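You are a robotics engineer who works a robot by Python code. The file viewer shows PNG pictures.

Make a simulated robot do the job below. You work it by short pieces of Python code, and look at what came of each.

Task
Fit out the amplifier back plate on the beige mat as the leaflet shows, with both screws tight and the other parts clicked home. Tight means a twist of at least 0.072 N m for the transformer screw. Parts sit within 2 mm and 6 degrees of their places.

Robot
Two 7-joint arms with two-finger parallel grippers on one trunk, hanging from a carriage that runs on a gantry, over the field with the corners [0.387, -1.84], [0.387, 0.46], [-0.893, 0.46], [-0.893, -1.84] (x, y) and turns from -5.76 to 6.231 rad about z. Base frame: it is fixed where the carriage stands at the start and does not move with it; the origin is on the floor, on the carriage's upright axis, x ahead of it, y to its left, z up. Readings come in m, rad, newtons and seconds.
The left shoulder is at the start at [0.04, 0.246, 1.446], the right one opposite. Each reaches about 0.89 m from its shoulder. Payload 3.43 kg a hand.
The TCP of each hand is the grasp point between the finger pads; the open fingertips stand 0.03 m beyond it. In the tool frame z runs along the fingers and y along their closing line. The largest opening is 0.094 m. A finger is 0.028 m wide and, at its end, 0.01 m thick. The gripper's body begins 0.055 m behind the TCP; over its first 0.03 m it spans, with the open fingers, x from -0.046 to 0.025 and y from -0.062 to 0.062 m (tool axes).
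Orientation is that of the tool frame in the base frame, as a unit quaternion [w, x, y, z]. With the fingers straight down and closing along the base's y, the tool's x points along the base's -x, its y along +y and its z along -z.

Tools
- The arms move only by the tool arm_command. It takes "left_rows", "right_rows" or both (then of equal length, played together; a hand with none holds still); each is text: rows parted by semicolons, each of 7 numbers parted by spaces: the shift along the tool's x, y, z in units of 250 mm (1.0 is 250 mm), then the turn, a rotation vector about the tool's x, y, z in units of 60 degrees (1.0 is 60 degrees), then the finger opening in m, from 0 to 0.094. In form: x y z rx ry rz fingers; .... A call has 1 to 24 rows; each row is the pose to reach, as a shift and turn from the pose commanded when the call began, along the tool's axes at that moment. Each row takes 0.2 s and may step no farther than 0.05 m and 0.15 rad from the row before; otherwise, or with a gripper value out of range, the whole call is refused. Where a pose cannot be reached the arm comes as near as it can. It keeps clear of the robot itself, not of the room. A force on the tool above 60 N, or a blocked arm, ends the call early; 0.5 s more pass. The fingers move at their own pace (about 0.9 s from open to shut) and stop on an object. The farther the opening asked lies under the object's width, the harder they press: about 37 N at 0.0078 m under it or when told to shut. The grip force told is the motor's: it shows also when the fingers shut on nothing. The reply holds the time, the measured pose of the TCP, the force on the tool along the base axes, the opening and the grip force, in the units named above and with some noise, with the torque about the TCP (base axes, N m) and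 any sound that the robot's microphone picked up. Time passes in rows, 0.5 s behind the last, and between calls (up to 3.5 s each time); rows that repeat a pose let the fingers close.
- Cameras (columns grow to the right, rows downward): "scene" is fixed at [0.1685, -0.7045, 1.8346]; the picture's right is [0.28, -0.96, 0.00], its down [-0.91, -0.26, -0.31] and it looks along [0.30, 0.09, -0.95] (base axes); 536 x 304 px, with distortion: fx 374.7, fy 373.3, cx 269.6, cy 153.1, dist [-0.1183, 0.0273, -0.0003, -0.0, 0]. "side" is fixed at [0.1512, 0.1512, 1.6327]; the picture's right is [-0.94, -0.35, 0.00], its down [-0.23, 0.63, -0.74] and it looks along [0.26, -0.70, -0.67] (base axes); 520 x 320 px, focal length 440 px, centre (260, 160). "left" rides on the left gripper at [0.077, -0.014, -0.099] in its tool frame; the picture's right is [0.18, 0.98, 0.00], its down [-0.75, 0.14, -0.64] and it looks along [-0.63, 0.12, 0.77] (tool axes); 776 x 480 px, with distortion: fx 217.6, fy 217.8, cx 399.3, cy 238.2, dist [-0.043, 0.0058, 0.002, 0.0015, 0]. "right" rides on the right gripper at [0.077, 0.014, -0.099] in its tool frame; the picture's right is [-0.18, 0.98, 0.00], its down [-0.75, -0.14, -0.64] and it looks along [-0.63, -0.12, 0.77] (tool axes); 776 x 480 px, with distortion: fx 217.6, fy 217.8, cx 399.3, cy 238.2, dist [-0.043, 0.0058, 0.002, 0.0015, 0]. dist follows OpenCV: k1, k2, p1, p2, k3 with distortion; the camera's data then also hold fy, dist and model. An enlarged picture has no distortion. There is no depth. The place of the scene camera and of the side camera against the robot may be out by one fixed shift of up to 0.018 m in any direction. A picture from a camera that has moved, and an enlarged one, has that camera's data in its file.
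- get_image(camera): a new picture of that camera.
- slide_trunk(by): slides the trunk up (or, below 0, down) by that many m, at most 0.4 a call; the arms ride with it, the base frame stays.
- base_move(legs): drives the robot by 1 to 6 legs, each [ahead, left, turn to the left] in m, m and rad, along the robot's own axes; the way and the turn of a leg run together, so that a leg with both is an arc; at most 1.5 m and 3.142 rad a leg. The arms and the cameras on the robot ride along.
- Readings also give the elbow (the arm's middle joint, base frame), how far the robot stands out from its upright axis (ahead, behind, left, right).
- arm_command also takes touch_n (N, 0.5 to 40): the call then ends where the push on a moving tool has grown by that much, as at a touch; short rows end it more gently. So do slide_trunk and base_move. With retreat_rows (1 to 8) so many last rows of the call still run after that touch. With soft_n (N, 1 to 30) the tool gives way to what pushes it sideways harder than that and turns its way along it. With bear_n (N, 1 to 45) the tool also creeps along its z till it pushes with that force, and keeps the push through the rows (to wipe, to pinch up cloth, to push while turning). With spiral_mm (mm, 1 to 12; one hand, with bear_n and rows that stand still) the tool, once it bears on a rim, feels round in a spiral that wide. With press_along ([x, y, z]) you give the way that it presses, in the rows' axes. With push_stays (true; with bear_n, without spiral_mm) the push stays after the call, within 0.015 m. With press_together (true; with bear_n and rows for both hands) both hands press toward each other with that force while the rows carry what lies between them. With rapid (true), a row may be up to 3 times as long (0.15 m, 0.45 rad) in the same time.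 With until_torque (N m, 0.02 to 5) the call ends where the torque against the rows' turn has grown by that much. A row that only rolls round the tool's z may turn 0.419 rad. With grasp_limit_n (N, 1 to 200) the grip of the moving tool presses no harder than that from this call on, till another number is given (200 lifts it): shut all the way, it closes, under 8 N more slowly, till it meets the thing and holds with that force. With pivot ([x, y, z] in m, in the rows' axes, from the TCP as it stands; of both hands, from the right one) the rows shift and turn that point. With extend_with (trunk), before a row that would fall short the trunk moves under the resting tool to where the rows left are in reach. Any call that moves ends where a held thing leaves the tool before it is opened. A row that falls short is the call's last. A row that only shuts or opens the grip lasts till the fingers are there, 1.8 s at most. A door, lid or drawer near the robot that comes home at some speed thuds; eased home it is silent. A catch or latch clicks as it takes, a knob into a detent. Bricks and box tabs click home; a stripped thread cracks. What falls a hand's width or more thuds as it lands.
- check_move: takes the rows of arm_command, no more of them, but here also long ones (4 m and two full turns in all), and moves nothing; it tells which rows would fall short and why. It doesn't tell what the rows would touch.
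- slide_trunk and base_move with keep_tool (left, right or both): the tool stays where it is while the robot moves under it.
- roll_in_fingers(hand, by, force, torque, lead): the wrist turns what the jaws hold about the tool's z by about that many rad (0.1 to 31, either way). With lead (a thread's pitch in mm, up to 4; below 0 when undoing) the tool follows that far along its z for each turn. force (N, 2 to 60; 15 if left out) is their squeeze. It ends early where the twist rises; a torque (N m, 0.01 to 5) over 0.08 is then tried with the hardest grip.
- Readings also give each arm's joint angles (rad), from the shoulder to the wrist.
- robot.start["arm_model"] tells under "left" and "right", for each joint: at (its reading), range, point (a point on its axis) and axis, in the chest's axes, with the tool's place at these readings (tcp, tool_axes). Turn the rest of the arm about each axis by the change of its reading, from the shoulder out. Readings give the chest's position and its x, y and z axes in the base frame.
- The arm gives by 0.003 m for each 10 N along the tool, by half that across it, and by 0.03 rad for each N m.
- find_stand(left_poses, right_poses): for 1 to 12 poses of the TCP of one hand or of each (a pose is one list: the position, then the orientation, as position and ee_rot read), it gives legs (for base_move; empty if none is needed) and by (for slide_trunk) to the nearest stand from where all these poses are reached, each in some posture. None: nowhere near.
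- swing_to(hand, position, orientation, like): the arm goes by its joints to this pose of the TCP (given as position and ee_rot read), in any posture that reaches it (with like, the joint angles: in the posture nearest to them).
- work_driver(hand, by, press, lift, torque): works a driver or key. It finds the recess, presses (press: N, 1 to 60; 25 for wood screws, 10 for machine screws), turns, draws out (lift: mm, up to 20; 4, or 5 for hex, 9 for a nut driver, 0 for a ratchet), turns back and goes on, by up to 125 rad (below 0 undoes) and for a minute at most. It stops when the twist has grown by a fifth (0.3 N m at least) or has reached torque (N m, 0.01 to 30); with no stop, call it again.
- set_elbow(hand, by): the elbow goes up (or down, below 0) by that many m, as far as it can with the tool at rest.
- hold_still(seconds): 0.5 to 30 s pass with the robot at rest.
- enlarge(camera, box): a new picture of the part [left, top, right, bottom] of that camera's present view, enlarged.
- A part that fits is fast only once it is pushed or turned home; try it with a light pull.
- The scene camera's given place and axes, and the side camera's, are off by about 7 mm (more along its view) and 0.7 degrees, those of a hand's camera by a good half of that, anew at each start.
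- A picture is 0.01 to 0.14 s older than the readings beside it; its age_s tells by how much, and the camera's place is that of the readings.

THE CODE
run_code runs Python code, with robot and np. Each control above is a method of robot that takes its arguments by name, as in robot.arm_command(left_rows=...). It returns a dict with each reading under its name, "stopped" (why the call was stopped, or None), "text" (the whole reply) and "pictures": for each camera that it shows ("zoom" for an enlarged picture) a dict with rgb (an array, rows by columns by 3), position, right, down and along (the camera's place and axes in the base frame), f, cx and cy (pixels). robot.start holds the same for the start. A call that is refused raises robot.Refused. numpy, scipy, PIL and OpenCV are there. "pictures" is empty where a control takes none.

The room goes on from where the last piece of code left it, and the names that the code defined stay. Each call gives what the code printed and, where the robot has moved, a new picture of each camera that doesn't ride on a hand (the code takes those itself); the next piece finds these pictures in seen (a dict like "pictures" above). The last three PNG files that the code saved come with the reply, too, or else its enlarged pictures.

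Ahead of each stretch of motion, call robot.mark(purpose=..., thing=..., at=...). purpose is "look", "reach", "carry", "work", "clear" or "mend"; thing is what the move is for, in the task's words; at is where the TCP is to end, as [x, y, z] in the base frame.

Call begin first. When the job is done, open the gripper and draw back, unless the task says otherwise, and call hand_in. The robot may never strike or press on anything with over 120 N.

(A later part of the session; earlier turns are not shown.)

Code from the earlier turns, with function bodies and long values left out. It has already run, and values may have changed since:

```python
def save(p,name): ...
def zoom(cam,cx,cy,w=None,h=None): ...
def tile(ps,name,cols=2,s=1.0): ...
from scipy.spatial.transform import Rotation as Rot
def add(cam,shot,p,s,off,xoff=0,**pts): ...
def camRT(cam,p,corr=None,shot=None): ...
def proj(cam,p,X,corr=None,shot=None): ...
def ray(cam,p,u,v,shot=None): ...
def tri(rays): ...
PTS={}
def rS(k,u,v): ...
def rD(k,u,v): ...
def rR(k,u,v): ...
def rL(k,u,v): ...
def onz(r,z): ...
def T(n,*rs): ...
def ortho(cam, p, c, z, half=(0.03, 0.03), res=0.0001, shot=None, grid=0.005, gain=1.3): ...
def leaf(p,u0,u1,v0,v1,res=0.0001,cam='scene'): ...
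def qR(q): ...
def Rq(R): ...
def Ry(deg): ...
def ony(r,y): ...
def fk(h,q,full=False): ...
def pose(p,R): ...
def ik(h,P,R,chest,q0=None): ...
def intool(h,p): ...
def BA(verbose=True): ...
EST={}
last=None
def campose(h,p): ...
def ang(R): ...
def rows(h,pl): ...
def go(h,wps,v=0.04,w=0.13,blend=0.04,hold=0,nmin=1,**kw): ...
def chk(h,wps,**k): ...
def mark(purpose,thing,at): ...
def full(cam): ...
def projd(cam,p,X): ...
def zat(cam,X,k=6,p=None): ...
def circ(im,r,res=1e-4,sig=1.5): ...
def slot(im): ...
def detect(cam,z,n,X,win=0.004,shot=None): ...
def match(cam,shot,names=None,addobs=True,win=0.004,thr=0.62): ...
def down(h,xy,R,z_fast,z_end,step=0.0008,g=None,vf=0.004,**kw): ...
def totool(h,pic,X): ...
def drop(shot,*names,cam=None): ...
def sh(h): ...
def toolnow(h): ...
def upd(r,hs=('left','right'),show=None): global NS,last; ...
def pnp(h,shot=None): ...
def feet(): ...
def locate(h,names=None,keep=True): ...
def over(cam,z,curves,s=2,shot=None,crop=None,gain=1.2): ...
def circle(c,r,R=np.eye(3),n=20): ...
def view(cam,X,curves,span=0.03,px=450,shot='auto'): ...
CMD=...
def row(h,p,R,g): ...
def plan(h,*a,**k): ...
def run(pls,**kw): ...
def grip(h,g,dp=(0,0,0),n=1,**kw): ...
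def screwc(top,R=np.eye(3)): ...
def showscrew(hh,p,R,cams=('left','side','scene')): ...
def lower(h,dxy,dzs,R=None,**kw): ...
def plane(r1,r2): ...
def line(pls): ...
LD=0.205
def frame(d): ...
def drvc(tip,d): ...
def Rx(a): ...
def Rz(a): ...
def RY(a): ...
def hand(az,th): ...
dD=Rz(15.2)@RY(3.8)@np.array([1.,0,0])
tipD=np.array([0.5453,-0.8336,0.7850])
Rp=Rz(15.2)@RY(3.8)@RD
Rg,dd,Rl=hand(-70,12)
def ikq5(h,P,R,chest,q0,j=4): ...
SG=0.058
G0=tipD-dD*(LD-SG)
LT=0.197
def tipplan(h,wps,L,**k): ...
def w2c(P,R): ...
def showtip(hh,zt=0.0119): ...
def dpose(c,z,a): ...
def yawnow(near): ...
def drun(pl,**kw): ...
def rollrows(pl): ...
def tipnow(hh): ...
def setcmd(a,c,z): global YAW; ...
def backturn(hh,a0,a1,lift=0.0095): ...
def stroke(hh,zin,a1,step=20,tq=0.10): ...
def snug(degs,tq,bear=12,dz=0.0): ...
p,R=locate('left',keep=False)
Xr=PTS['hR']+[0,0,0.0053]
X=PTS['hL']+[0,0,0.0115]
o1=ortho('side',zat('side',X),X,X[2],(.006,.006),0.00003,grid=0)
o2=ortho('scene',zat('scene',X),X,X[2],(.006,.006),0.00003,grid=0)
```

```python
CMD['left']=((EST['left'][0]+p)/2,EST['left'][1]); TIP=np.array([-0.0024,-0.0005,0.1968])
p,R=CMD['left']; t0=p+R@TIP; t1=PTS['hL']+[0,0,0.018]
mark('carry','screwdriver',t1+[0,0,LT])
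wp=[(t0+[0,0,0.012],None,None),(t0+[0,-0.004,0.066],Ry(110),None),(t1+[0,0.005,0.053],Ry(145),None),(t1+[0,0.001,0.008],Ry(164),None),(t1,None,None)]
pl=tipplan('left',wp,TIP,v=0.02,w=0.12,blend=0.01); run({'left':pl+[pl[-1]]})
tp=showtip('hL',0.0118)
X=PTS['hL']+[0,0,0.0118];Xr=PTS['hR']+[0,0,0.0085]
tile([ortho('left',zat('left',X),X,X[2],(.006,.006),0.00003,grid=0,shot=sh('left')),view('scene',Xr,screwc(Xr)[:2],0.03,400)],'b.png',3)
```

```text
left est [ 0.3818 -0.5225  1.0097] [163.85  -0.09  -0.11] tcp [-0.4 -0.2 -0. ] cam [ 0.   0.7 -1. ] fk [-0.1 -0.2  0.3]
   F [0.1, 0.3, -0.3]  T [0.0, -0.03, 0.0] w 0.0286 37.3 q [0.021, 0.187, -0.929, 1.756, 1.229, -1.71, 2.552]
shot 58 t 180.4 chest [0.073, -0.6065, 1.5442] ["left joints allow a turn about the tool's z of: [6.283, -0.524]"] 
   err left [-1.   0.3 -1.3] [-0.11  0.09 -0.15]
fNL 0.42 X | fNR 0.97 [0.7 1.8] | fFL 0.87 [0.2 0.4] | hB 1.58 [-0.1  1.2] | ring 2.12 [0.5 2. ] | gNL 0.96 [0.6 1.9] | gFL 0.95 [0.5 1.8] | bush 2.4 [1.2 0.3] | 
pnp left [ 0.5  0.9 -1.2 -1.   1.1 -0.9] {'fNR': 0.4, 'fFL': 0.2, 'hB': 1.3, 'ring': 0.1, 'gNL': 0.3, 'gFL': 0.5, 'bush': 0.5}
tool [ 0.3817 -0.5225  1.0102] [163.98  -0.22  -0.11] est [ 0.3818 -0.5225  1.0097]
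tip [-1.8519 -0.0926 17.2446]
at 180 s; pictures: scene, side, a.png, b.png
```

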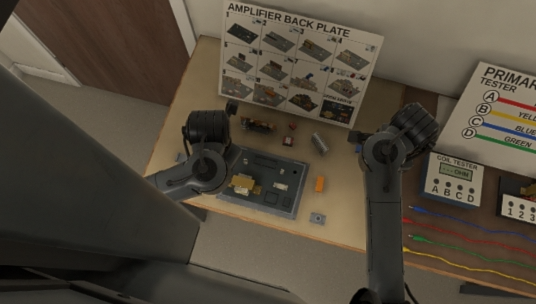

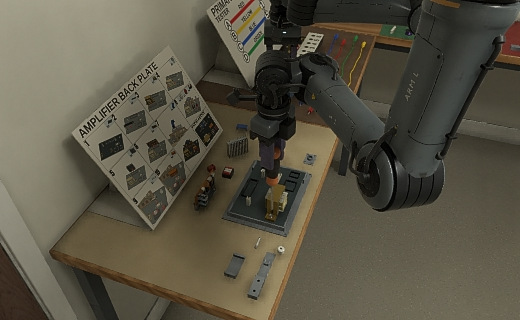

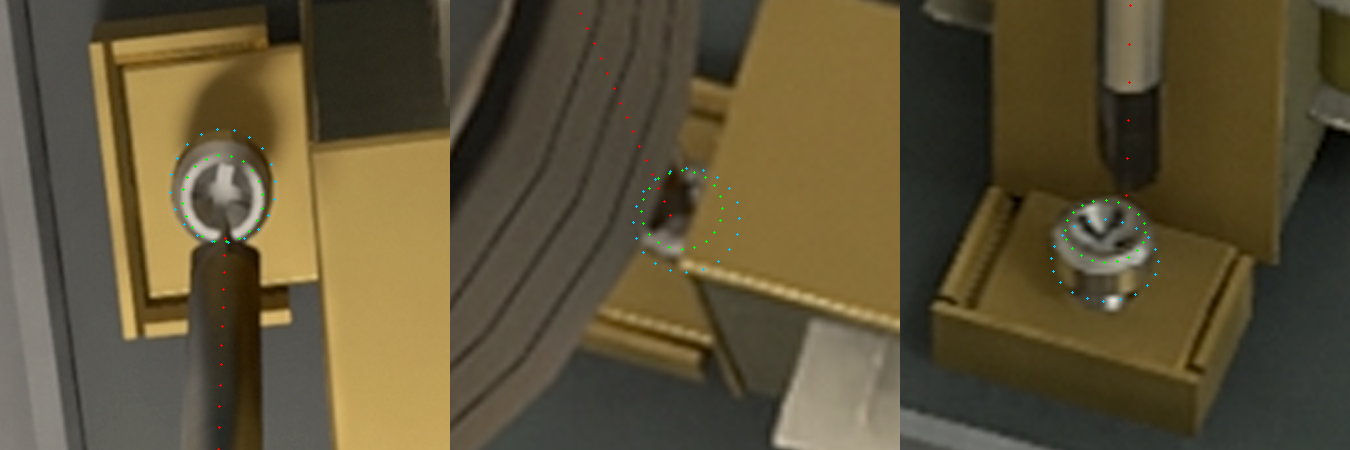

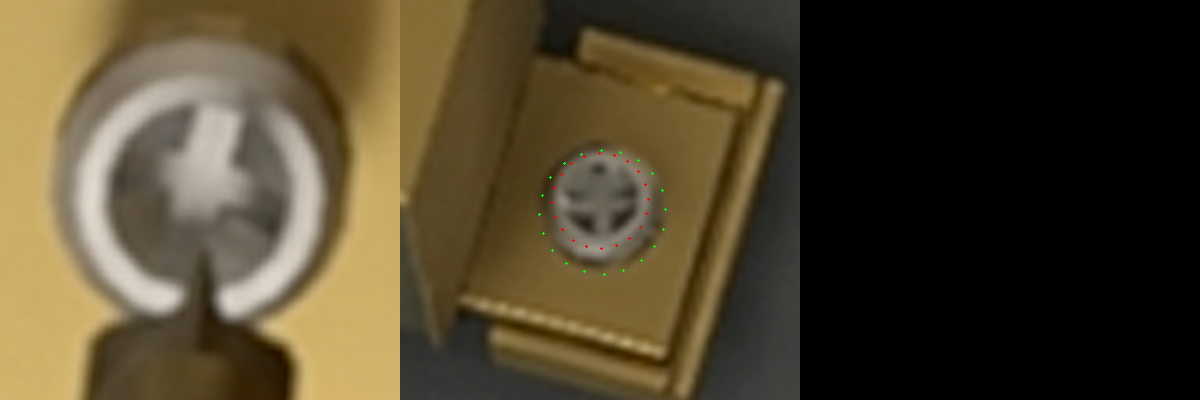

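```python
zp=PTS['hL'][2]; YAW=164.; CX=PTS['hL']+[0.0005,0.0003,0]
mark('work','left transformer screw',PTS['hL']+[0,0,0.005+LT])
zin=zp+0.0088
r,t=stroke('hL',zin,-116)
if not r['stopped'] and zin-0.0025<t[2]<zin+0.0003:
    zin-=0.0006
    for k in range(3):
        t=backturn('hL',-116,164,0.010)
        if np.linalg.norm((t-PTS['hL'])[:2])>0.0027: print('off');break
        r,t=stroke('hL',zin,-116)
        if r['stopped'] or t[2]>zin+0.0006 or t[2]<zin-0.0025: break
        zin-=0.0006
print(yawnow(0))
tp=showtip('hL',0.0094)
```

```text
left est [ 0.3831 -0.5191  1.0002] [-116.02    0.09    0.06] tcp [ 0.5 -0.  -0.4] cam [-0.7  0.2 -0.5] fk [-0.1 -0.1  0.3]
   F [0.1, 0.2, 11.3]  T [0.04, 0.11, 0.01] w 0.0286 37.4 q [-0.173, 0.002, -0.297, 1.777, -0.913, -1.635, -0.836]
shot 59 t 184.5 chest [0.0732, -0.6064, 1.5443] ["left joints allow a turn about the tool's z of: [2.618, -5.585]"] 
   tip [1.3 0.9 7.2]
   tip [1.3 0.9 7.2]
left est [ 0.3829 -0.5217  1.0068] [164.01  -0.18   0.34] tcp [-0.2  0.2  0.3] cam [-0.3 -0.4 -0.4] fk [-0.1  0.  -0. ]
   F [0.4, 0.6, -0.5]  T [-0.02, 0.05, 0.0] w 0.0286 37.6 q [0.019, 0.18, -0.922, 1.742, 1.227, -1.702, 2.55]
shot 60 t 187.8 chest [0.0731, -0.6065, 1.5442] ["left joints allow a turn about the tool's z of: [6.283, -0.524]"] 
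   tip [-0.5  2.2 13.8]
left est [ 0.3827 -0.5175  0.9997] [-115.79    0.01   -0.37] tcp [0.3 0.3 0.1] cam [-0.   0.7  0. ] fk [-0.5 -0.6 -0.2]
   F [0.7, -0.1, 7.6]  T [0.11, -0.07, 0.01] w 0.0286 37.3 q [-0.178, -0.003, -0.283, 1.777, -0.925, -1.628, -0.836]
shot 61 t 191.9 chest [0.0731, -0.6064, 1.5442] ["left joints allow a turn about the tool's z of: [2.618, -5.585]"] 
   tip [0.7 0.9 6.7]
   tip [0.7 0.9 6.7]
left est [ 0.3844 -0.5222  1.0059] [163.97  -0.06   0.38] tcp [-0.1  0.2  0.1] cam [-0.7 -0.4 -0.4] fk [-0.  -0.1 -0. ]
   F [0.3, 1.1, 0.4]  T [0.02, -0.02, 0.02] w 0.0286 37.6 q [0.021, 0.176, -0.922, 1.735, 1.227, -1.696, 2.548]
shot 62 t 195.2 chest [0.0731, -0.6065, 1.5442] ["left joints allow a turn about the tool's z of: [6.283, -0.524]"] 
   tip [ 1.4  1.9 12.9]
left est [ 0.3838 -0.5191  0.9992] [-115.8    -0.14    0.02] tcp [-0.2  0.3  0.1] cam [-0.7 -0.4 -0.6] fk [ 0.  -0.2  0.2]
   F [-1.1, -0.1, 10.6]  T [-0.12, 0.26, 0.04] w 0.0286 36.9 q [-0.169, -0.005, -0.288, 1.768, -0.927, -1.635, -0.829]
shot 63 t 199.2 chest [0.073, -0.6064, 1.5443] ["left joints allow a turn about the tool's z of: [2.618, -5.585]"] 
   tip [1.1 0.7 6.2]
   tip [1.1 0.7 6.2]
left est [ 0.3832 -0.5203  1.0057] [163.87  -0.03   0.02] tcp [0.9 0.3 0.3] cam [-0.   0.1  0.4] fk [-0.6 -0.5 -0.3]
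   F [0.1, 0.1, -0.7]  T [0.01, -0.02, 0.03] w 0.0286 37.4 q [0.005, 0.171, -0.902, 1.742, 1.223, -1.688, 2.531]
shot 64 t 202.5 chest [0.0729, -0.6065, 1.5442] ["left joints allow a turn about the tool's z of: [6.283, -0.524]"] 
   tip [ 0.3  2.6 12.6]
left est [ 0.3823 -0.5174  1.001 ] [-116.05   -0.55   -0.28] tcp [ 0.5 -0.3 -0.3] cam [ 0.2 -0.5  1. ] fk [-0.6 -0.  -0.2]
   F [-2.9, 0.8, 10.3]  T [-0.07, 0.46, -0.01] w 0.0286 36.6 q [-0.182, -0.019, -0.269, 1.778, -0.918, -1.646, -0.862]
shot 65 t 206.7 chest [0.0729, -0.6064, 1.5443] ["left joints allow a turn about the tool's z of: [2.443, -5.585]"] 
   tip [-1.8  1.3  8. ]
-116.05
fNL 0.86 [0.2 0.1] | fNR 0.29 X | fFL 0.87 [ 0.4 -0.3] | fFR 0.95 [ 0.1 -0.6] | hB 1.51 [-0.2 -0.3] | ring 0.3 X | gNL 0.68 X | gFL 0.54 X | bush 2.51 [0.3 0.1] | 
pnp left [-0.1 -0.1  0.2 -0.1  0.5 -2. ] {'fNL': 0.2, 'fFL': 0.3, 'fFR': 0.5, 'hB': 0.8, 'bush': 0.1}
tool [ 0.3825 -0.518   1.0018] [-115.89   -0.62   -0.31] est [ 0.3823 -0.5174  1.001 ]
tip [-1.7556  0.6648  8.8161]
at 207 s; pictures: scene, side, a.png
```

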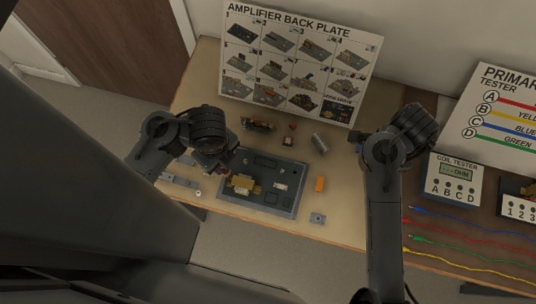

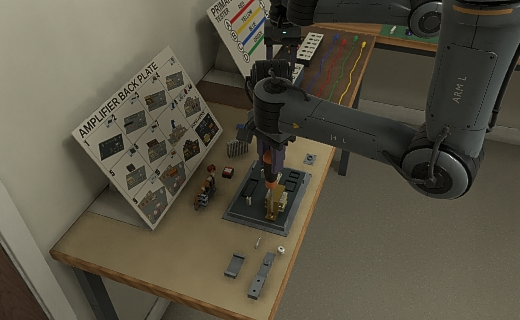

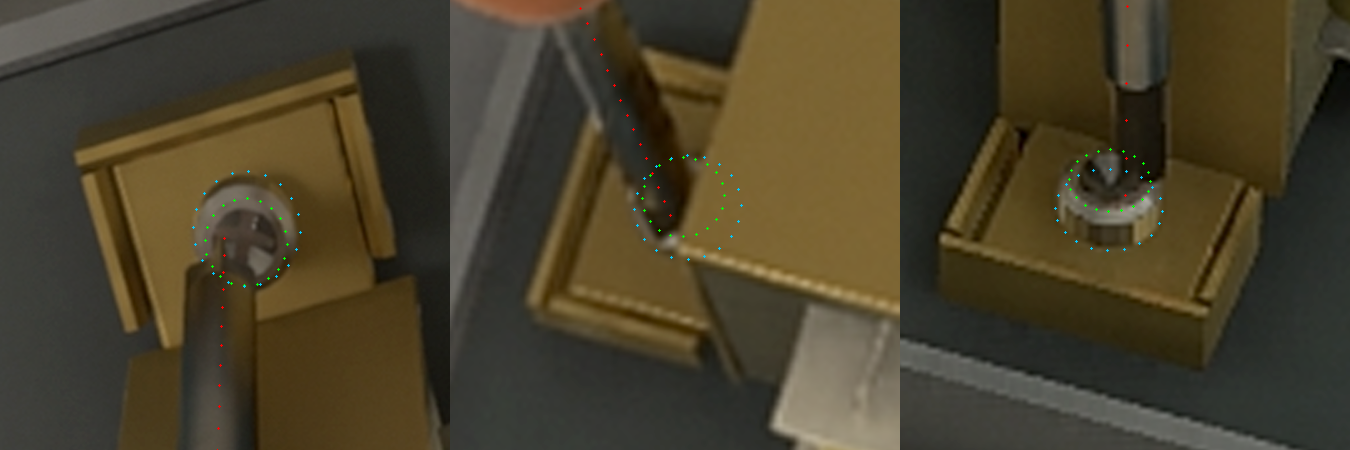

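```python
TIP=np.array([-0.0033,-0.0008,0.1968])
mark('mend','left transformer screw',PTS['hL']+[0,0,0.013+LT])
# the commanded pose was set with the old tip offset
CXo=CX.copy(); CX=CX+Ry(-116)@(TIP-np.array([-0.0024,-0.0005,0.1968]))
t=tipnow('hL'); z=t[2]-0.0034; setcmd(-116,CX,z)
CX=PTS['hL']+[0.0,-0.0012,0]
pl=[(CX,z+0.006,-112),(CX,z+0.009,-108)]+[(CX,z+0.009,a) for a in np.linspace(-108,150,13)[1:]]
drun(pl+[pl[-1]]); t=tipnow('hL'); setcmd(150,CX,t[2])
tp=showtip('hL',0.0096)
X=PTS['hL']+[0,0,0.0096]
tile([ortho('left',zat('left',X),X,X[2],(.006,.006),0.00003,grid=0,shot=sh('left'))],'b.png',3)
```

```text
tip [-2.4  0.7  8.1]
left est [ 0.3834 -0.5231  1.0062] [150.18  -0.18   0.05] tcp [-0.3  0.2 -0.2] cam [-0.5 -0.4  0.1] fk [ 0.2 -0.2  0.1]
   F [-0.3, 0.3, -0.7]  T [0.02, -0.01, -0.01] w 0.0286 37.0 q [-0.01, 0.169, -0.881, 1.754, 1.127, -1.682, 2.368]
shot 66 t 209.9 chest [0.0728, -0.6065, 1.5442] ["left joints allow a turn about the tool's z of: [6.283, -0.873]"] 
   tip [-0.3  1.  13.2]
fNL 0.48 X | fNR 0.96 [-0.1  0.3] | fFL 0.87 [-0.1 -0.2] | ring 2.17 [-0.2  0.3] | gNL 0.95 [-0.1  0.3] | gFL 0.94 [-0.2  0.3] | bush 0.39 X | 
pnp left [-0.1  0.2 -0.4 -0.   0.6 -0.7] {'fNR': 0.2, 'fFL': 0.1, 'ring': 0.1, 'gNL': 0.3, 'gFL': 0.2}
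tool [ 0.383  -0.5236  1.0067] [150.25  -0.19   0.05] est [ 0.3834 -0.5231  1.0062]
tip [-0.7455  0.5838 13.6848]
at 210 s; pictures: scene, side, a.png, b.png
```

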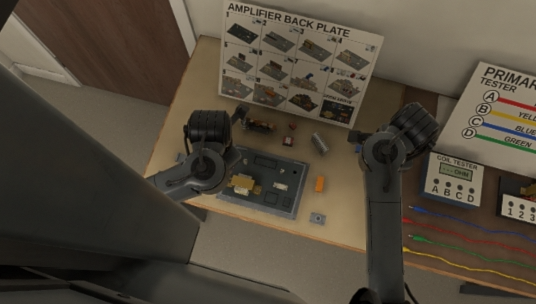

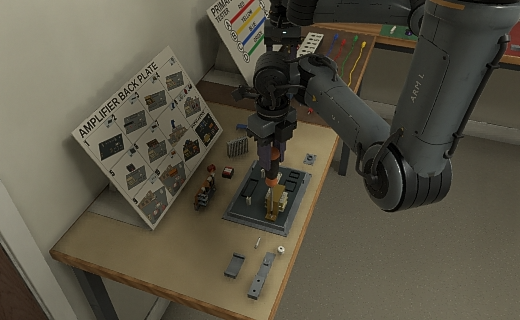

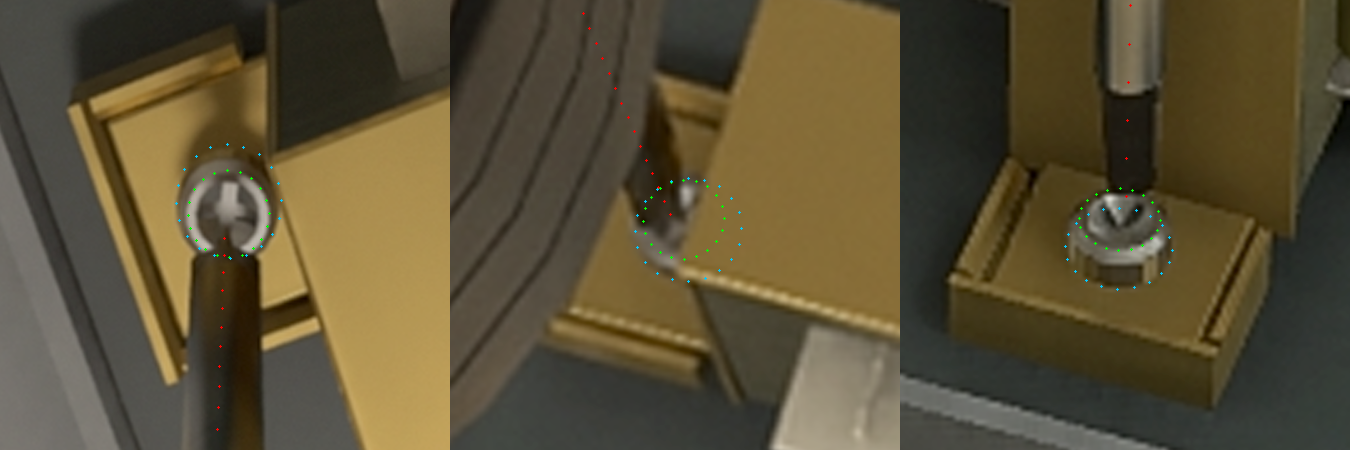

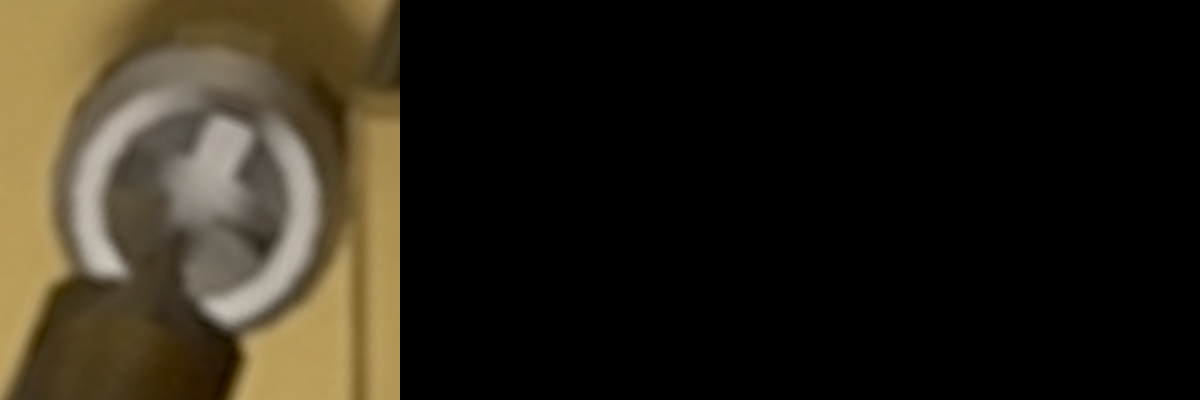

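```python
mark('work','left transformer screw',PTS['hL']+[0,0,0.005+LT])
CX=CX+[0.0003,-0.0002,0]
r,t=stroke('hL',zp+0.006,-130,step=14,tq=0.10)
print(yawnow(0))
if not r['stopped']:
    t=backturn('hL',-130,150,0.0105)
tp=showtip('hL',0.0087)
```

```text
left est [ 0.3847 -0.5189  0.9979] [-130.21   -0.14    0.23] tcp [-0.2 -0.   0.7] cam [ 0.  -1.  -0.1] fk [-0.1  0.3 -0.3]
   F [-0.2, 0.2, 9.1]  T [0.15, 0.15, -0.04] w 0.0286 36.9 q [-0.15, -0.017, -0.269, 1.742, -1.044, -1.641, -0.983]
shot 67 t 215.2 chest [0.0731, -0.6063, 1.5443] ["left joints allow a turn about the tool's z of: [2.269, -5.76]"] 
   tip [0.8 1.6 4.9]
-130.21
   tip [0.8 1.6 4.9]
left est [ 0.3826 -0.5236  1.0052] [150.06  -0.05   0.15] tcp [ 0.4  0.9 -0.1] cam [-0.7 -0.5  0.5] fk [ 0.  -0.3 -0.4]
   F [0.0, 0.2, -0.9]  T [0.0, 0.0, -0.02] w 0.0286 36.7 q [-0.014, 0.166, -0.881, 1.751, 1.129, -1.674, 2.365]
shot 68 t 218.5 chest [0.0728, -0.6065, 1.5442] ["left joints allow a turn about the tool's z of: [6.283, -0.873]"] 
   tip [-0.7  0.9 12.2]
fNL 0.48 X | fNR 0.96 [-1.3 -0.4] | fFL 0.87 [-0.9 -0.3] | ring 2.15 [-1.4 -0.5] | gNL 0.95 [-1.4 -0.5] | gFL 0.95 [-1.3 -0.5] | bush 0.38 X | 
pnp left [-0.4 -0.6 -0.2  0.7  0.1 -1.2] {'fNR': 0.1, 'fFL': 0.0, 'ring': 0.3, 'gNL': 0.2, 'gFL': 0.2}
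tool [ 0.3826 -0.524   1.0053] [150.16   0.     0.23] est [ 0.3826 -0.5236  1.0052]
tip [-0.5     0.7238 12.3498]
at 218 s; pictures: scene, side, a.png
```

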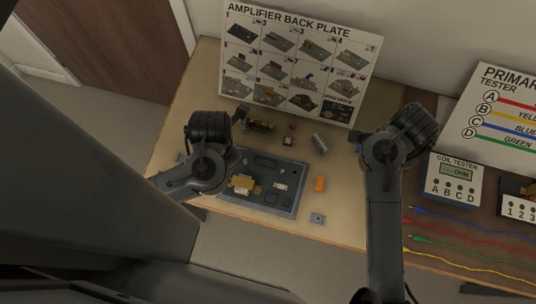

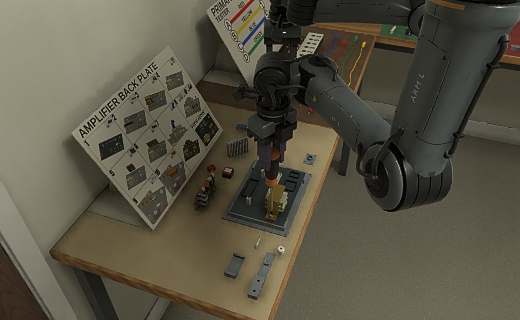

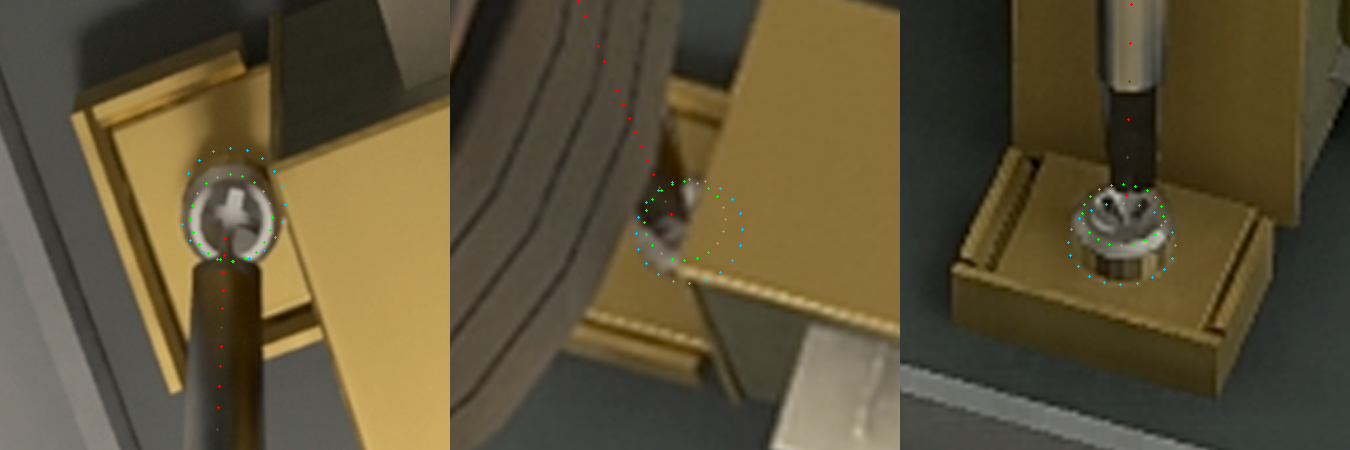

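```python
CX=CX+[0.0003,-0.0003,0]
r,t=stroke('hL',zp+0.0053,-70,step=11,tq=0.10)
print(yawnow(40))
tp=showtip('hL',0.0085)
```

```text
left est [ 0.378  -0.524   0.9971] [46.04 -0.65 -0.15] tcp [-0.4 -0.   0.1] cam [ 0.2  0.4 -0.8] fk [-0.  -0.3  0.1]
   F [0.5, -0.8, 0.9]  T [-0.03, -0.02, 0.01] w 0.0286 37.0 q [-0.171, 0.133, -0.632, 1.82, 0.323, -1.614, 1.108]
shot 69 t 221.9 chest [0.073, -0.6065, 1.5441] ["left joints allow a turn about the tool's z of: [5.411, -2.618]", 'stopped in row 14 (left hand): the torque grew by the amount asked; the commanded pose is now the measured one'] 
   tip [-2. -1.  4.]
46.04
fNL 0.93 [-0.3  0.8] | fFL 0.85 [-1.2  0.3] | fFR 0.8 [-1.7  1.8] | hB 1.6 [-1.7  1.7] | bush 2.38 [-0.1  0.4] | 
pnp left [-0.6  0.7 -1.8  0.5  0.1 -2.5] {'fNL': 0.3, 'fFL': 0.3, 'fFR': 0.6, 'hB': 1.0, 'bush': 0.3}
tool [ 0.3784 -0.5244  0.998 ] [46.18 -0.65 -0.25] est [ 0.378  -0.524   0.9971]
tip [-1.6559 -1.8112  4.9894]
at 222 s; pictures: scene, side, a.png
```

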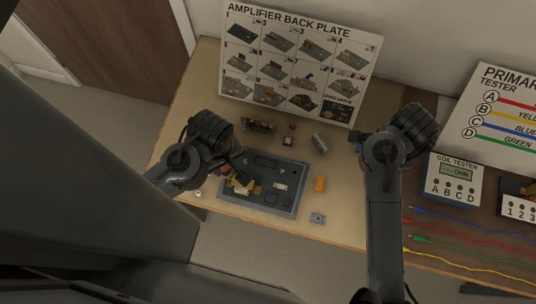

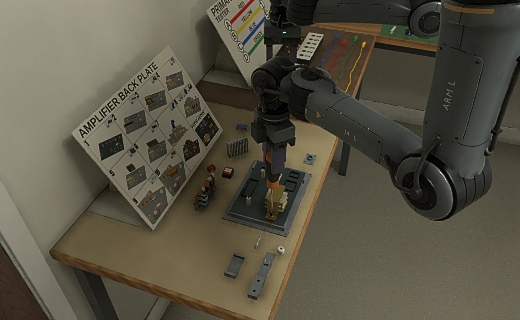

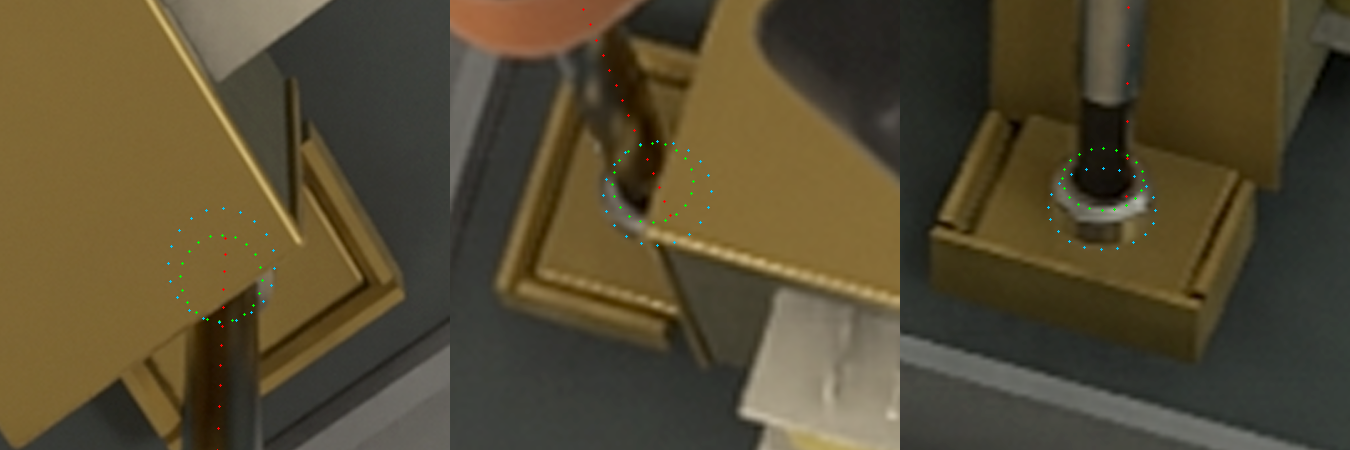

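```python
r=snug([0,2,4,5.5,7,8.5,10,11.5,13,14.5,16],0.13,bear=14,dz=0.003)
p,R=locate('left',keep=False)
Xr=PTS['hL']+[0,0,0.0051]; print('tip in tool',R.T@(Xr-p))
tile([view('side',Xr,[],0.03),view('scene',Xr,[],0.03)],'a.png',2)
```

```text
left est [ 0.3798 -0.5245  0.9972] [41.63 -1.32 -0.06] tcp [ 0.5 -0.1  0.4] cam [ 0.4  0.2 -0.1] fk [-0.5 -0.1 -0.3]
   F [-0.7, -1.1, 0.5]  T [-0.18, 0.07, 0.05] w 0.0286 37.1 q [-0.168, 0.122, -0.616, 1.812, 0.288, -1.627, 1.049]
shot 70 t 223.6 chest [0.073, -0.6065, 1.544] ["left joints allow a turn about the tool's z of: [5.236, -2.793]", 'stopped in row 5 (left hand): the torque grew by the amount asked; the commanded pose is now the measured one'] 
yaw 41.63
fNL 0.93 [0.1 0.5] | fFL 0.86 [-0.2  0.2] | fFR 0.78 X | hB 1.58 [-0.9  0.9] | bush 2.38 [0.2 0.2] | 
pnp left [-0.3  0.5 -0.9  1.1  0.6 -1.9] {'fNL': 0.2, 'fFL': 0.5, 'hB': 0.5, 'bush': 0.4}
tool [ 0.3802 -0.5246  0.9981] [41.78 -1.24 -0.09] est [ 0.3798 -0.5245  0.9972]
tip in tool [-0.0057 -0.0007  0.1967]
at 224 s; pictures: scene, side, a.png
```

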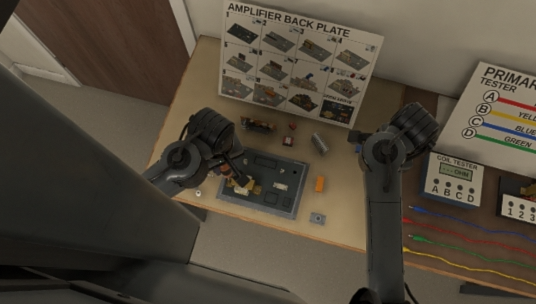

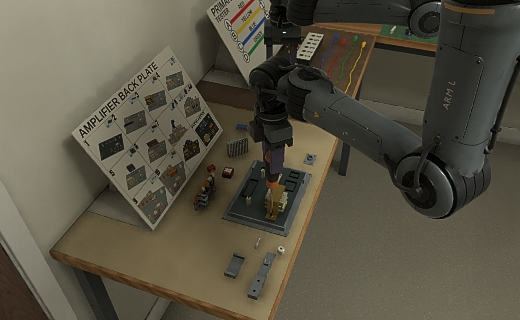

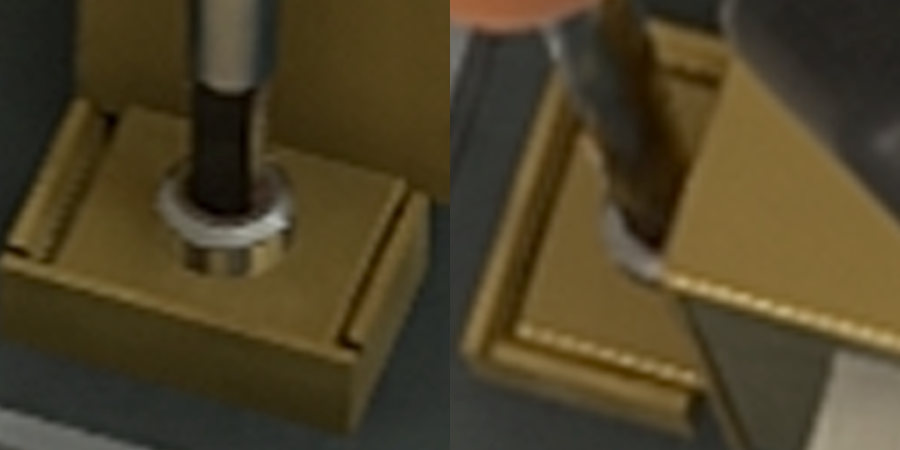

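```python
CMD['left']=((EST['left'][0]+p)/2,EST['left'][1]); TIP=np.array([-0.0055,-0.0007,0.1967])
CMD['right']=(EST['right'][0]+[0,0,0.001],Ry(-70))
dl=TIP-[0,0,0.015];dl/=np.linalg.norm(dl)
Rl2=Rl@Rot.align_vectors([[0,0,1.]],[dl])[0].as_matrix()
G=np.array([0.46,-0.765,0.99]); tG=G+dd*(LD-SG)
p,R=CMD['left'];t0=p+R@TIP
Rm=hand(-45,40)[2]@Rz(15); Mid=np.array([0.41,-0.635,1.035])+Rm@TIP
wp=[(t0+[0,0,0.012],None,None),(t0+[0.002,0.003,0.07],Ry(30),None),(Mid,Rm,None),(tG-0.04*dd+[0,0,-0.01],Rl2,None),(tG,None,None)]
pl=tipplan('left',wp,TIP,v=0.035,w=0.12,blend=0.012)
t=robot.check_move(left_rows=rows('left',pl))['text'];print(len(pl),t); print(np.array([a[0]+a[1]@TIP for a in pl])[:8])
assert 'every row' in t
mark('carry','screwdriver',pl[-1][0])
run({'left':pl})
pl_,Rll=EST['left']; tp=pl_+Rll@TIP; dv=Rll@dl
tile([view(c,tp-dv*.08,drvc(tp,dv),0.2,500) for c in('scene','side','left','right')],'a.png',2)
```

```text
17 every row is in reach
[[ 0.3802 -0.5213  0.8198]
 [ 0.3814 -0.5195  0.8537]
 [ 0.3912 -0.5332  0.8735]
 [ 0.4096 -0.5622  0.8787]
 [ 0.4279 -0.5912  0.8839]
 [ 0.4462 -0.6203  0.889 ]
 [ 0.4646 -0.6493  0.8942]
 [ 0.4829 -0.6784  0.8994]]
left est [ 0.444  -0.7191  1.0005] [ 18.2   17.39 -53.21] tcp [-0.1  0.  -0.8] cam [ 0.3  0.3 -0.5] fk [-0.3 -0.3  0.4]
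   F [-1.0, 0.5, -0.9]  T [0.05, 0.05, 0.01] w 0.0286 36.7 q [0.054, 0.101, -0.63, 1.192, -0.661, 0.168, 1.429]
shot 71 t 228.2 chest [0.0729, -0.6064, 1.5443] ["left joints allow a turn about the tool's z of: [5.76, -1.92]"] 
   err left [ 0.2 -0.   0.1] [ 0.03  0.1  -0.11]
at 228 s; pictures: scene, side, a.png
```

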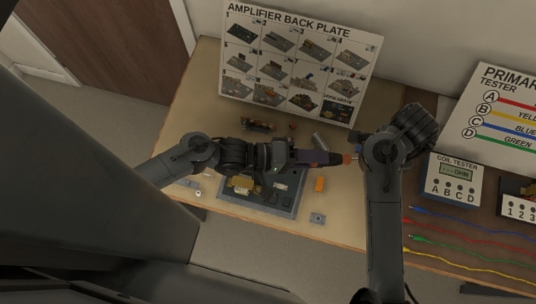

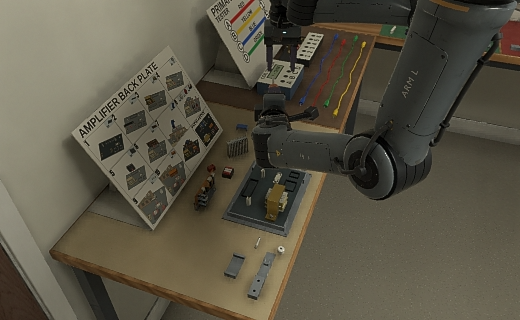

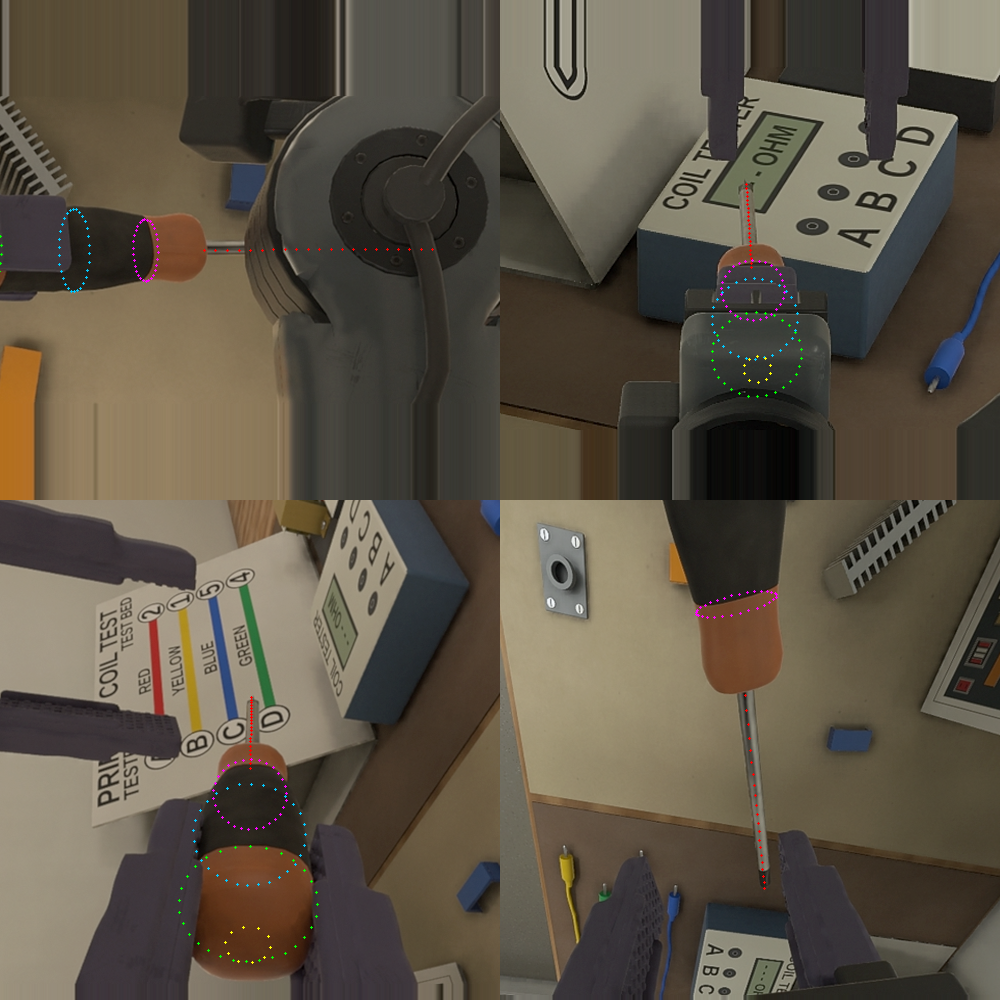

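```python
Pg=tp-dv*(LD-SG-0.001)-0.021*Rg[:,2]
mark('reach','screwdriver',Pg)
wp=[(Pg+0.065*dd-0.02*Rg[:,2],Rg,None),(Pg+0.02*dd,None,None),(Pg,None,None)]
chk('right',wp)
go('right',wp,v=0.022,blend=0.015,hold=1)
pr,Rr=EST['right'];pl_,Rll=EST['left']; tp=pl_+Rll@TIP; dv=Rll@dl
a=Rr.T@(tp-dv*(LD-SG)-pr);print(a,Rr.T@(tp-pr))
assert abs(a[1])<0.004
p,R=CMD['right'];p2=p+R[:,1]*a[1]*0.7
run({'right':[(p2,R,0.0)]*5},grasp_limit_n=30)
print(last['left_wrist_force'])
assert 0.029<last['right_grip_width']<0.035
mark('clear','screwdriver',(0.50,-0.40,1.04))
grip('left',0.05,n=2)
pr,Rr=EST['right']; TR=Rr.T@(tp-pr); print(TR)
tile([view(c,tp-dv*.08,drvc(tp,dv),0.2,500) for c in('scene','side','left','right')],'a.png',2)
```

```text
5 every row is in reach
right est [ 0.4609 -0.7689  1.0079] [-69.88  -3.96  11.28] tcp [ 0.8  0.5 -0. ] cam [0.8 0.6 0.2] fk [-0.5 -0.5 -0. ]
   F [-0.7, -0.2, -0.6]  T [-0.02, 0.02, 0.02] w 0.0517 0.1 q [-0.044, -0.089, -0.182, 1.67, 0.836, -1.723, 0.583]
shot 72 t 229.8 chest [0.0729, -0.6064, 1.5443] ["right joints allow a turn about the tool's z of: [2.793, -1.92]"] 
   err right [-1.   1.2 -2.5] [ 0.1  -0.13  0.09]
[-0.0002  0.0015  0.0176] [-0.1472  0.0011  0.0178]
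right est [ 0.4624 -0.7696  1.0083] [-69.92  -3.91  11.35] tcp [0.2 0.2 0.5] cam [ 0.4  0.2 -0.5] fk [-0.3 -0.3  0. ]
   F [1.1, 0.0, -0.3] [0.45, 0.7, 0.02] T [-0.01, -0.01, -0.05] w 0.0325 28.8 q [-0.04, -0.091, -0.178, 1.667, 0.834, -1.723, 0.581]
shot 73 t 231.8 chest [0.0729, -0.6065, 1.5443] ["right joints allow a turn about the tool's z of: [2.793, -1.92]"] 
   err right [-0.5  0.1 -2.1] [ 0.16 -0.18  0.03]
[-0.8, -0.7, -2.1]
left est [ 0.4448 -0.7193  1.0009] [ 18.24  17.43 -53.19] tcp [-0.1  0.2  0.1] cam [-0.1  0.2 -0.9] fk [ 0.  -0.4  0.8]
   F [0.3, -0.1, -0.7] [-0.24, -0.07, -0.2] T [-0.01, 0.01, 0.02] w 0.0505 0.0 q [0.056, 0.101, -0.63, 1.192, -0.661, 0.168, 1.431]
shot 74 t 232.8 chest [0.0729, -0.6065, 1.5443] ["left joints allow a turn about the tool's z of: [5.76, -1.92]"] 
   err left [ 1.  -0.2  0.5] [ 0.08  0.13 -0.07]
[-0.1463  0.0004  0.0175]
at 233 s; pictures: scene, side, a.png
```

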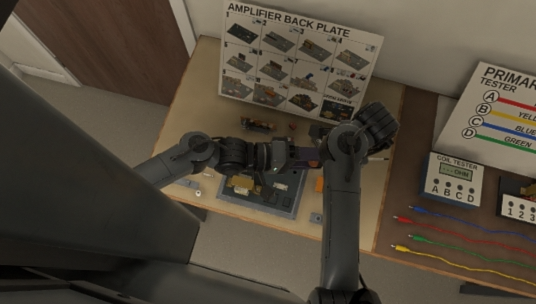

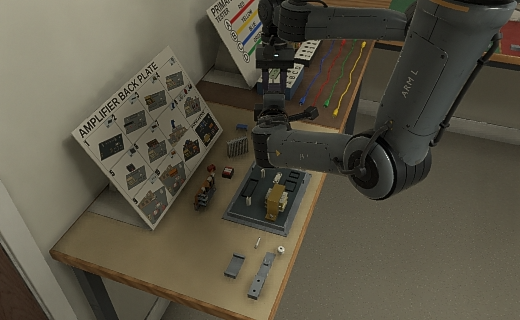

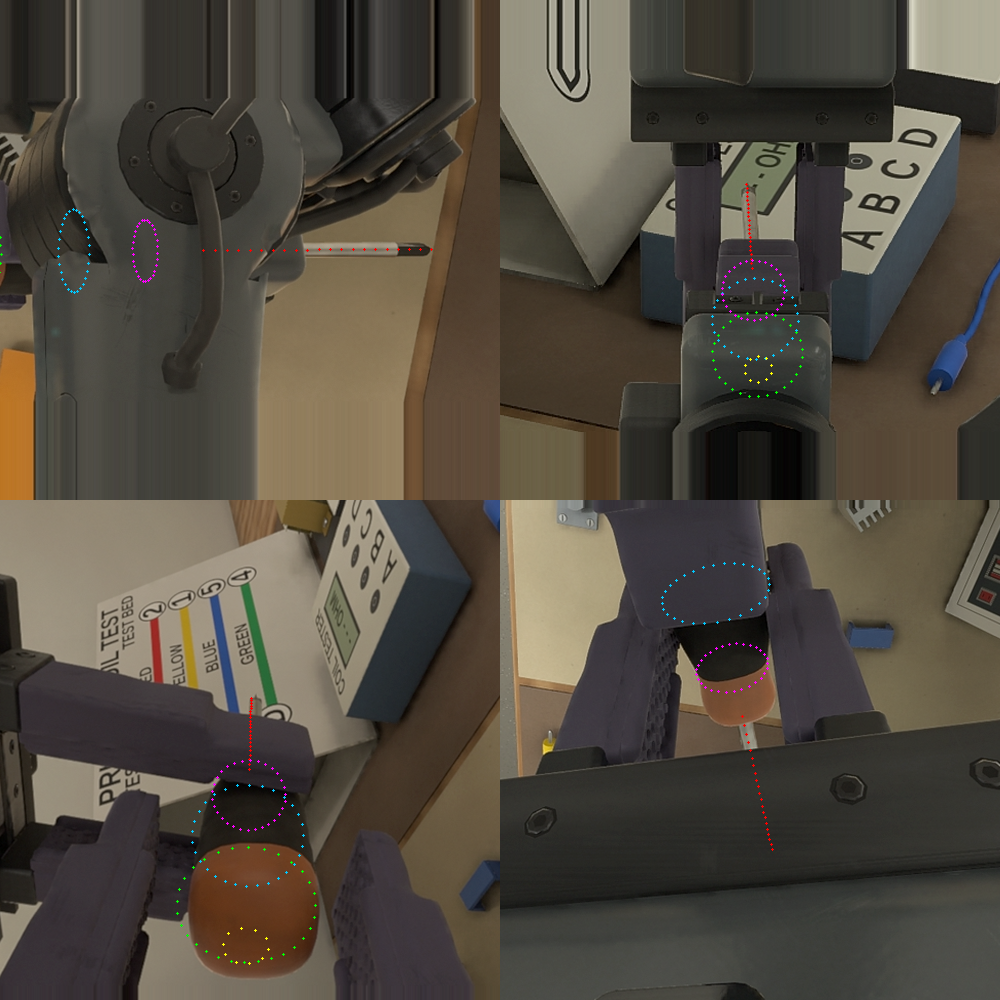

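```python
Pp=G0-0.019*Rp[:,2]
p,R=CMD['left']
Rm=hand(-40,35)[2]@Rz(30)
plL=plan('left',[(p-0.065*R[:,2],None,None),((0.45,-0.55,1.02),Rm,0.02),((0.51,-0.385,1.04),Ry(-20),None)],v=0.04,blend=0.02)
pr,Rr=CMD['right']
plR=[(pr,Rr,0.0)]*2+plan('right',[(pr+0.02*dd,None,None),(Pp+[0,0,0.135],Rp,None)],v=0.03)
N=max(len(plL),len(plR)); plL+=[plL[-1]]*(N-len(plL));plR+=[plR[-1]]*(N-len(plR))
t=robot.check_move(left_rows=rows('left',plL),right_rows=rows('right',plR))['text'];print(N,t)
assert 'every row' in t
mark('carry','screwdriver',Pp)
run({'left':plL,'right':plR})
c0=np.array(last['chest position']); upd(robot.slide_trunk(by=-0.125)); dc=np.array(last['chest position'])-c0; print(dc)
for h in CMD: CMD[h]=(CMD[h][0]+dc,CMD[h][1])
dz=CMD['right'][0][2]-Pp[2];print(dz)
lower('right',(0,0),[dz*.25,dz*.5,dz-0.003]+list(np.arange(dz-0.002,dz+0.006,0.0008)),touch_n=3)
tile([view(c,G0+dD*.04,drvc(tipD,dD),0.23,600) for c in('side','scene')],'a.png',2)
```

```text
17 every row is in reach
left est [ 0.5108 -0.3849  1.0407] [-19.88  -0.04  -0.3 ] tcp [0.1 0.6 0.2] cam [-0.4 -0.8  0.2] fk [ 0.  -0.2  0.3]
   F [-0.2, -1.2, 1.1]  T [0.01, -0.03, -0.01] w 0.0203 0.1 q [0.728, 0.623, -1.051, 1.508, -1.459, -0.642, 1.873]
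right est [ 0.4049 -0.8715  0.9477] [15.41 -4.02 -0.96] tcp [-0.1 -0.9  0. ] cam [0.6 0.4 0.4] fk [-0.4  0.1 -0.2]
   F [-1.1, -0.3, -0.4]  T [0.01, 0.02, 0.04] w 0.0325 28.6 q [-0.251, 0.005, 0.021, 1.712, 0.145, -1.531, -0.417]
shot 75 t 236.8 chest [0.0729, -0.6065, 1.5433] ["left joints allow a turn about the tool's z of: [5.411, -1.047]", "right joints allow a turn about the tool's z of: [2.793, -4.712]"] 
   err left [0.8 0.1 0.7] [-0.3   0.04  0.12]
   err right [-0.1  0.2 -1. ] [0.05 0.36 0.2 ]
left est [ 0.5113 -0.3854  0.9161] [-19.92   0.02  -0.26] tcp [-0.5  0.8 -0.6] cam [-1.1  0.4  0.1] fk [ 0.7 -1.   0.8]
   F [-0.1, 0.4, 0.0]  T [-0.01, 0.02, 0.01] w 0.0203 0.1 q [0.73, 0.623, -1.056, 1.508, -1.456, -0.642, 1.873]
right est [ 0.4051 -0.872   0.8226] [15.36 -4.   -0.93] tcp [-0.3  0.6 -0.8] cam [ 0.1  0.7 -0.7] fk [-0.2 -0.8  0.7]
   F [0.0, 0.3, -0.1]  T [-0.01, 0.03, 0.01] w 0.0325 28.2 q [-0.253, 0.005, 0.024, 1.712, 0.133, -1.529, -0.407]
shot 76 t 238.9 chest [0.074, -0.6076, 1.4197] [] 
[ 0.0011 -0.0011 -0.1236]
0.011400000000000077
right est [ 0.4053 -0.8721  0.8127] [15.36 -4.01 -0.98] tcp [-0.4 -0.3 -0.4] cam [0.3 2.1 0.4] fk [-0.3 -1.2  0.1]
   F [0.3, 0.3, 0.6]  T [0.0, 0.02, -0.02] w 0.0325 29.0 q [-0.246, 0.002, 0.028, 1.677, 0.129, -1.501, -0.408]
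shot 77 t 241.1 chest [0.074, -0.6076, 1.4196] ["right joints allow a turn about the tool's z of: [2.443, -4.712]", "stopped in row 8 (right hand): the force on the tool changed by as much as was asked; the commanded pose now lies on the row's line, as far along as the tool got"] 
   err right [-0.8  0.7  0. ] [0.02 0.35 0.16]
at 241 s; pictures: scene, side, a.png
```

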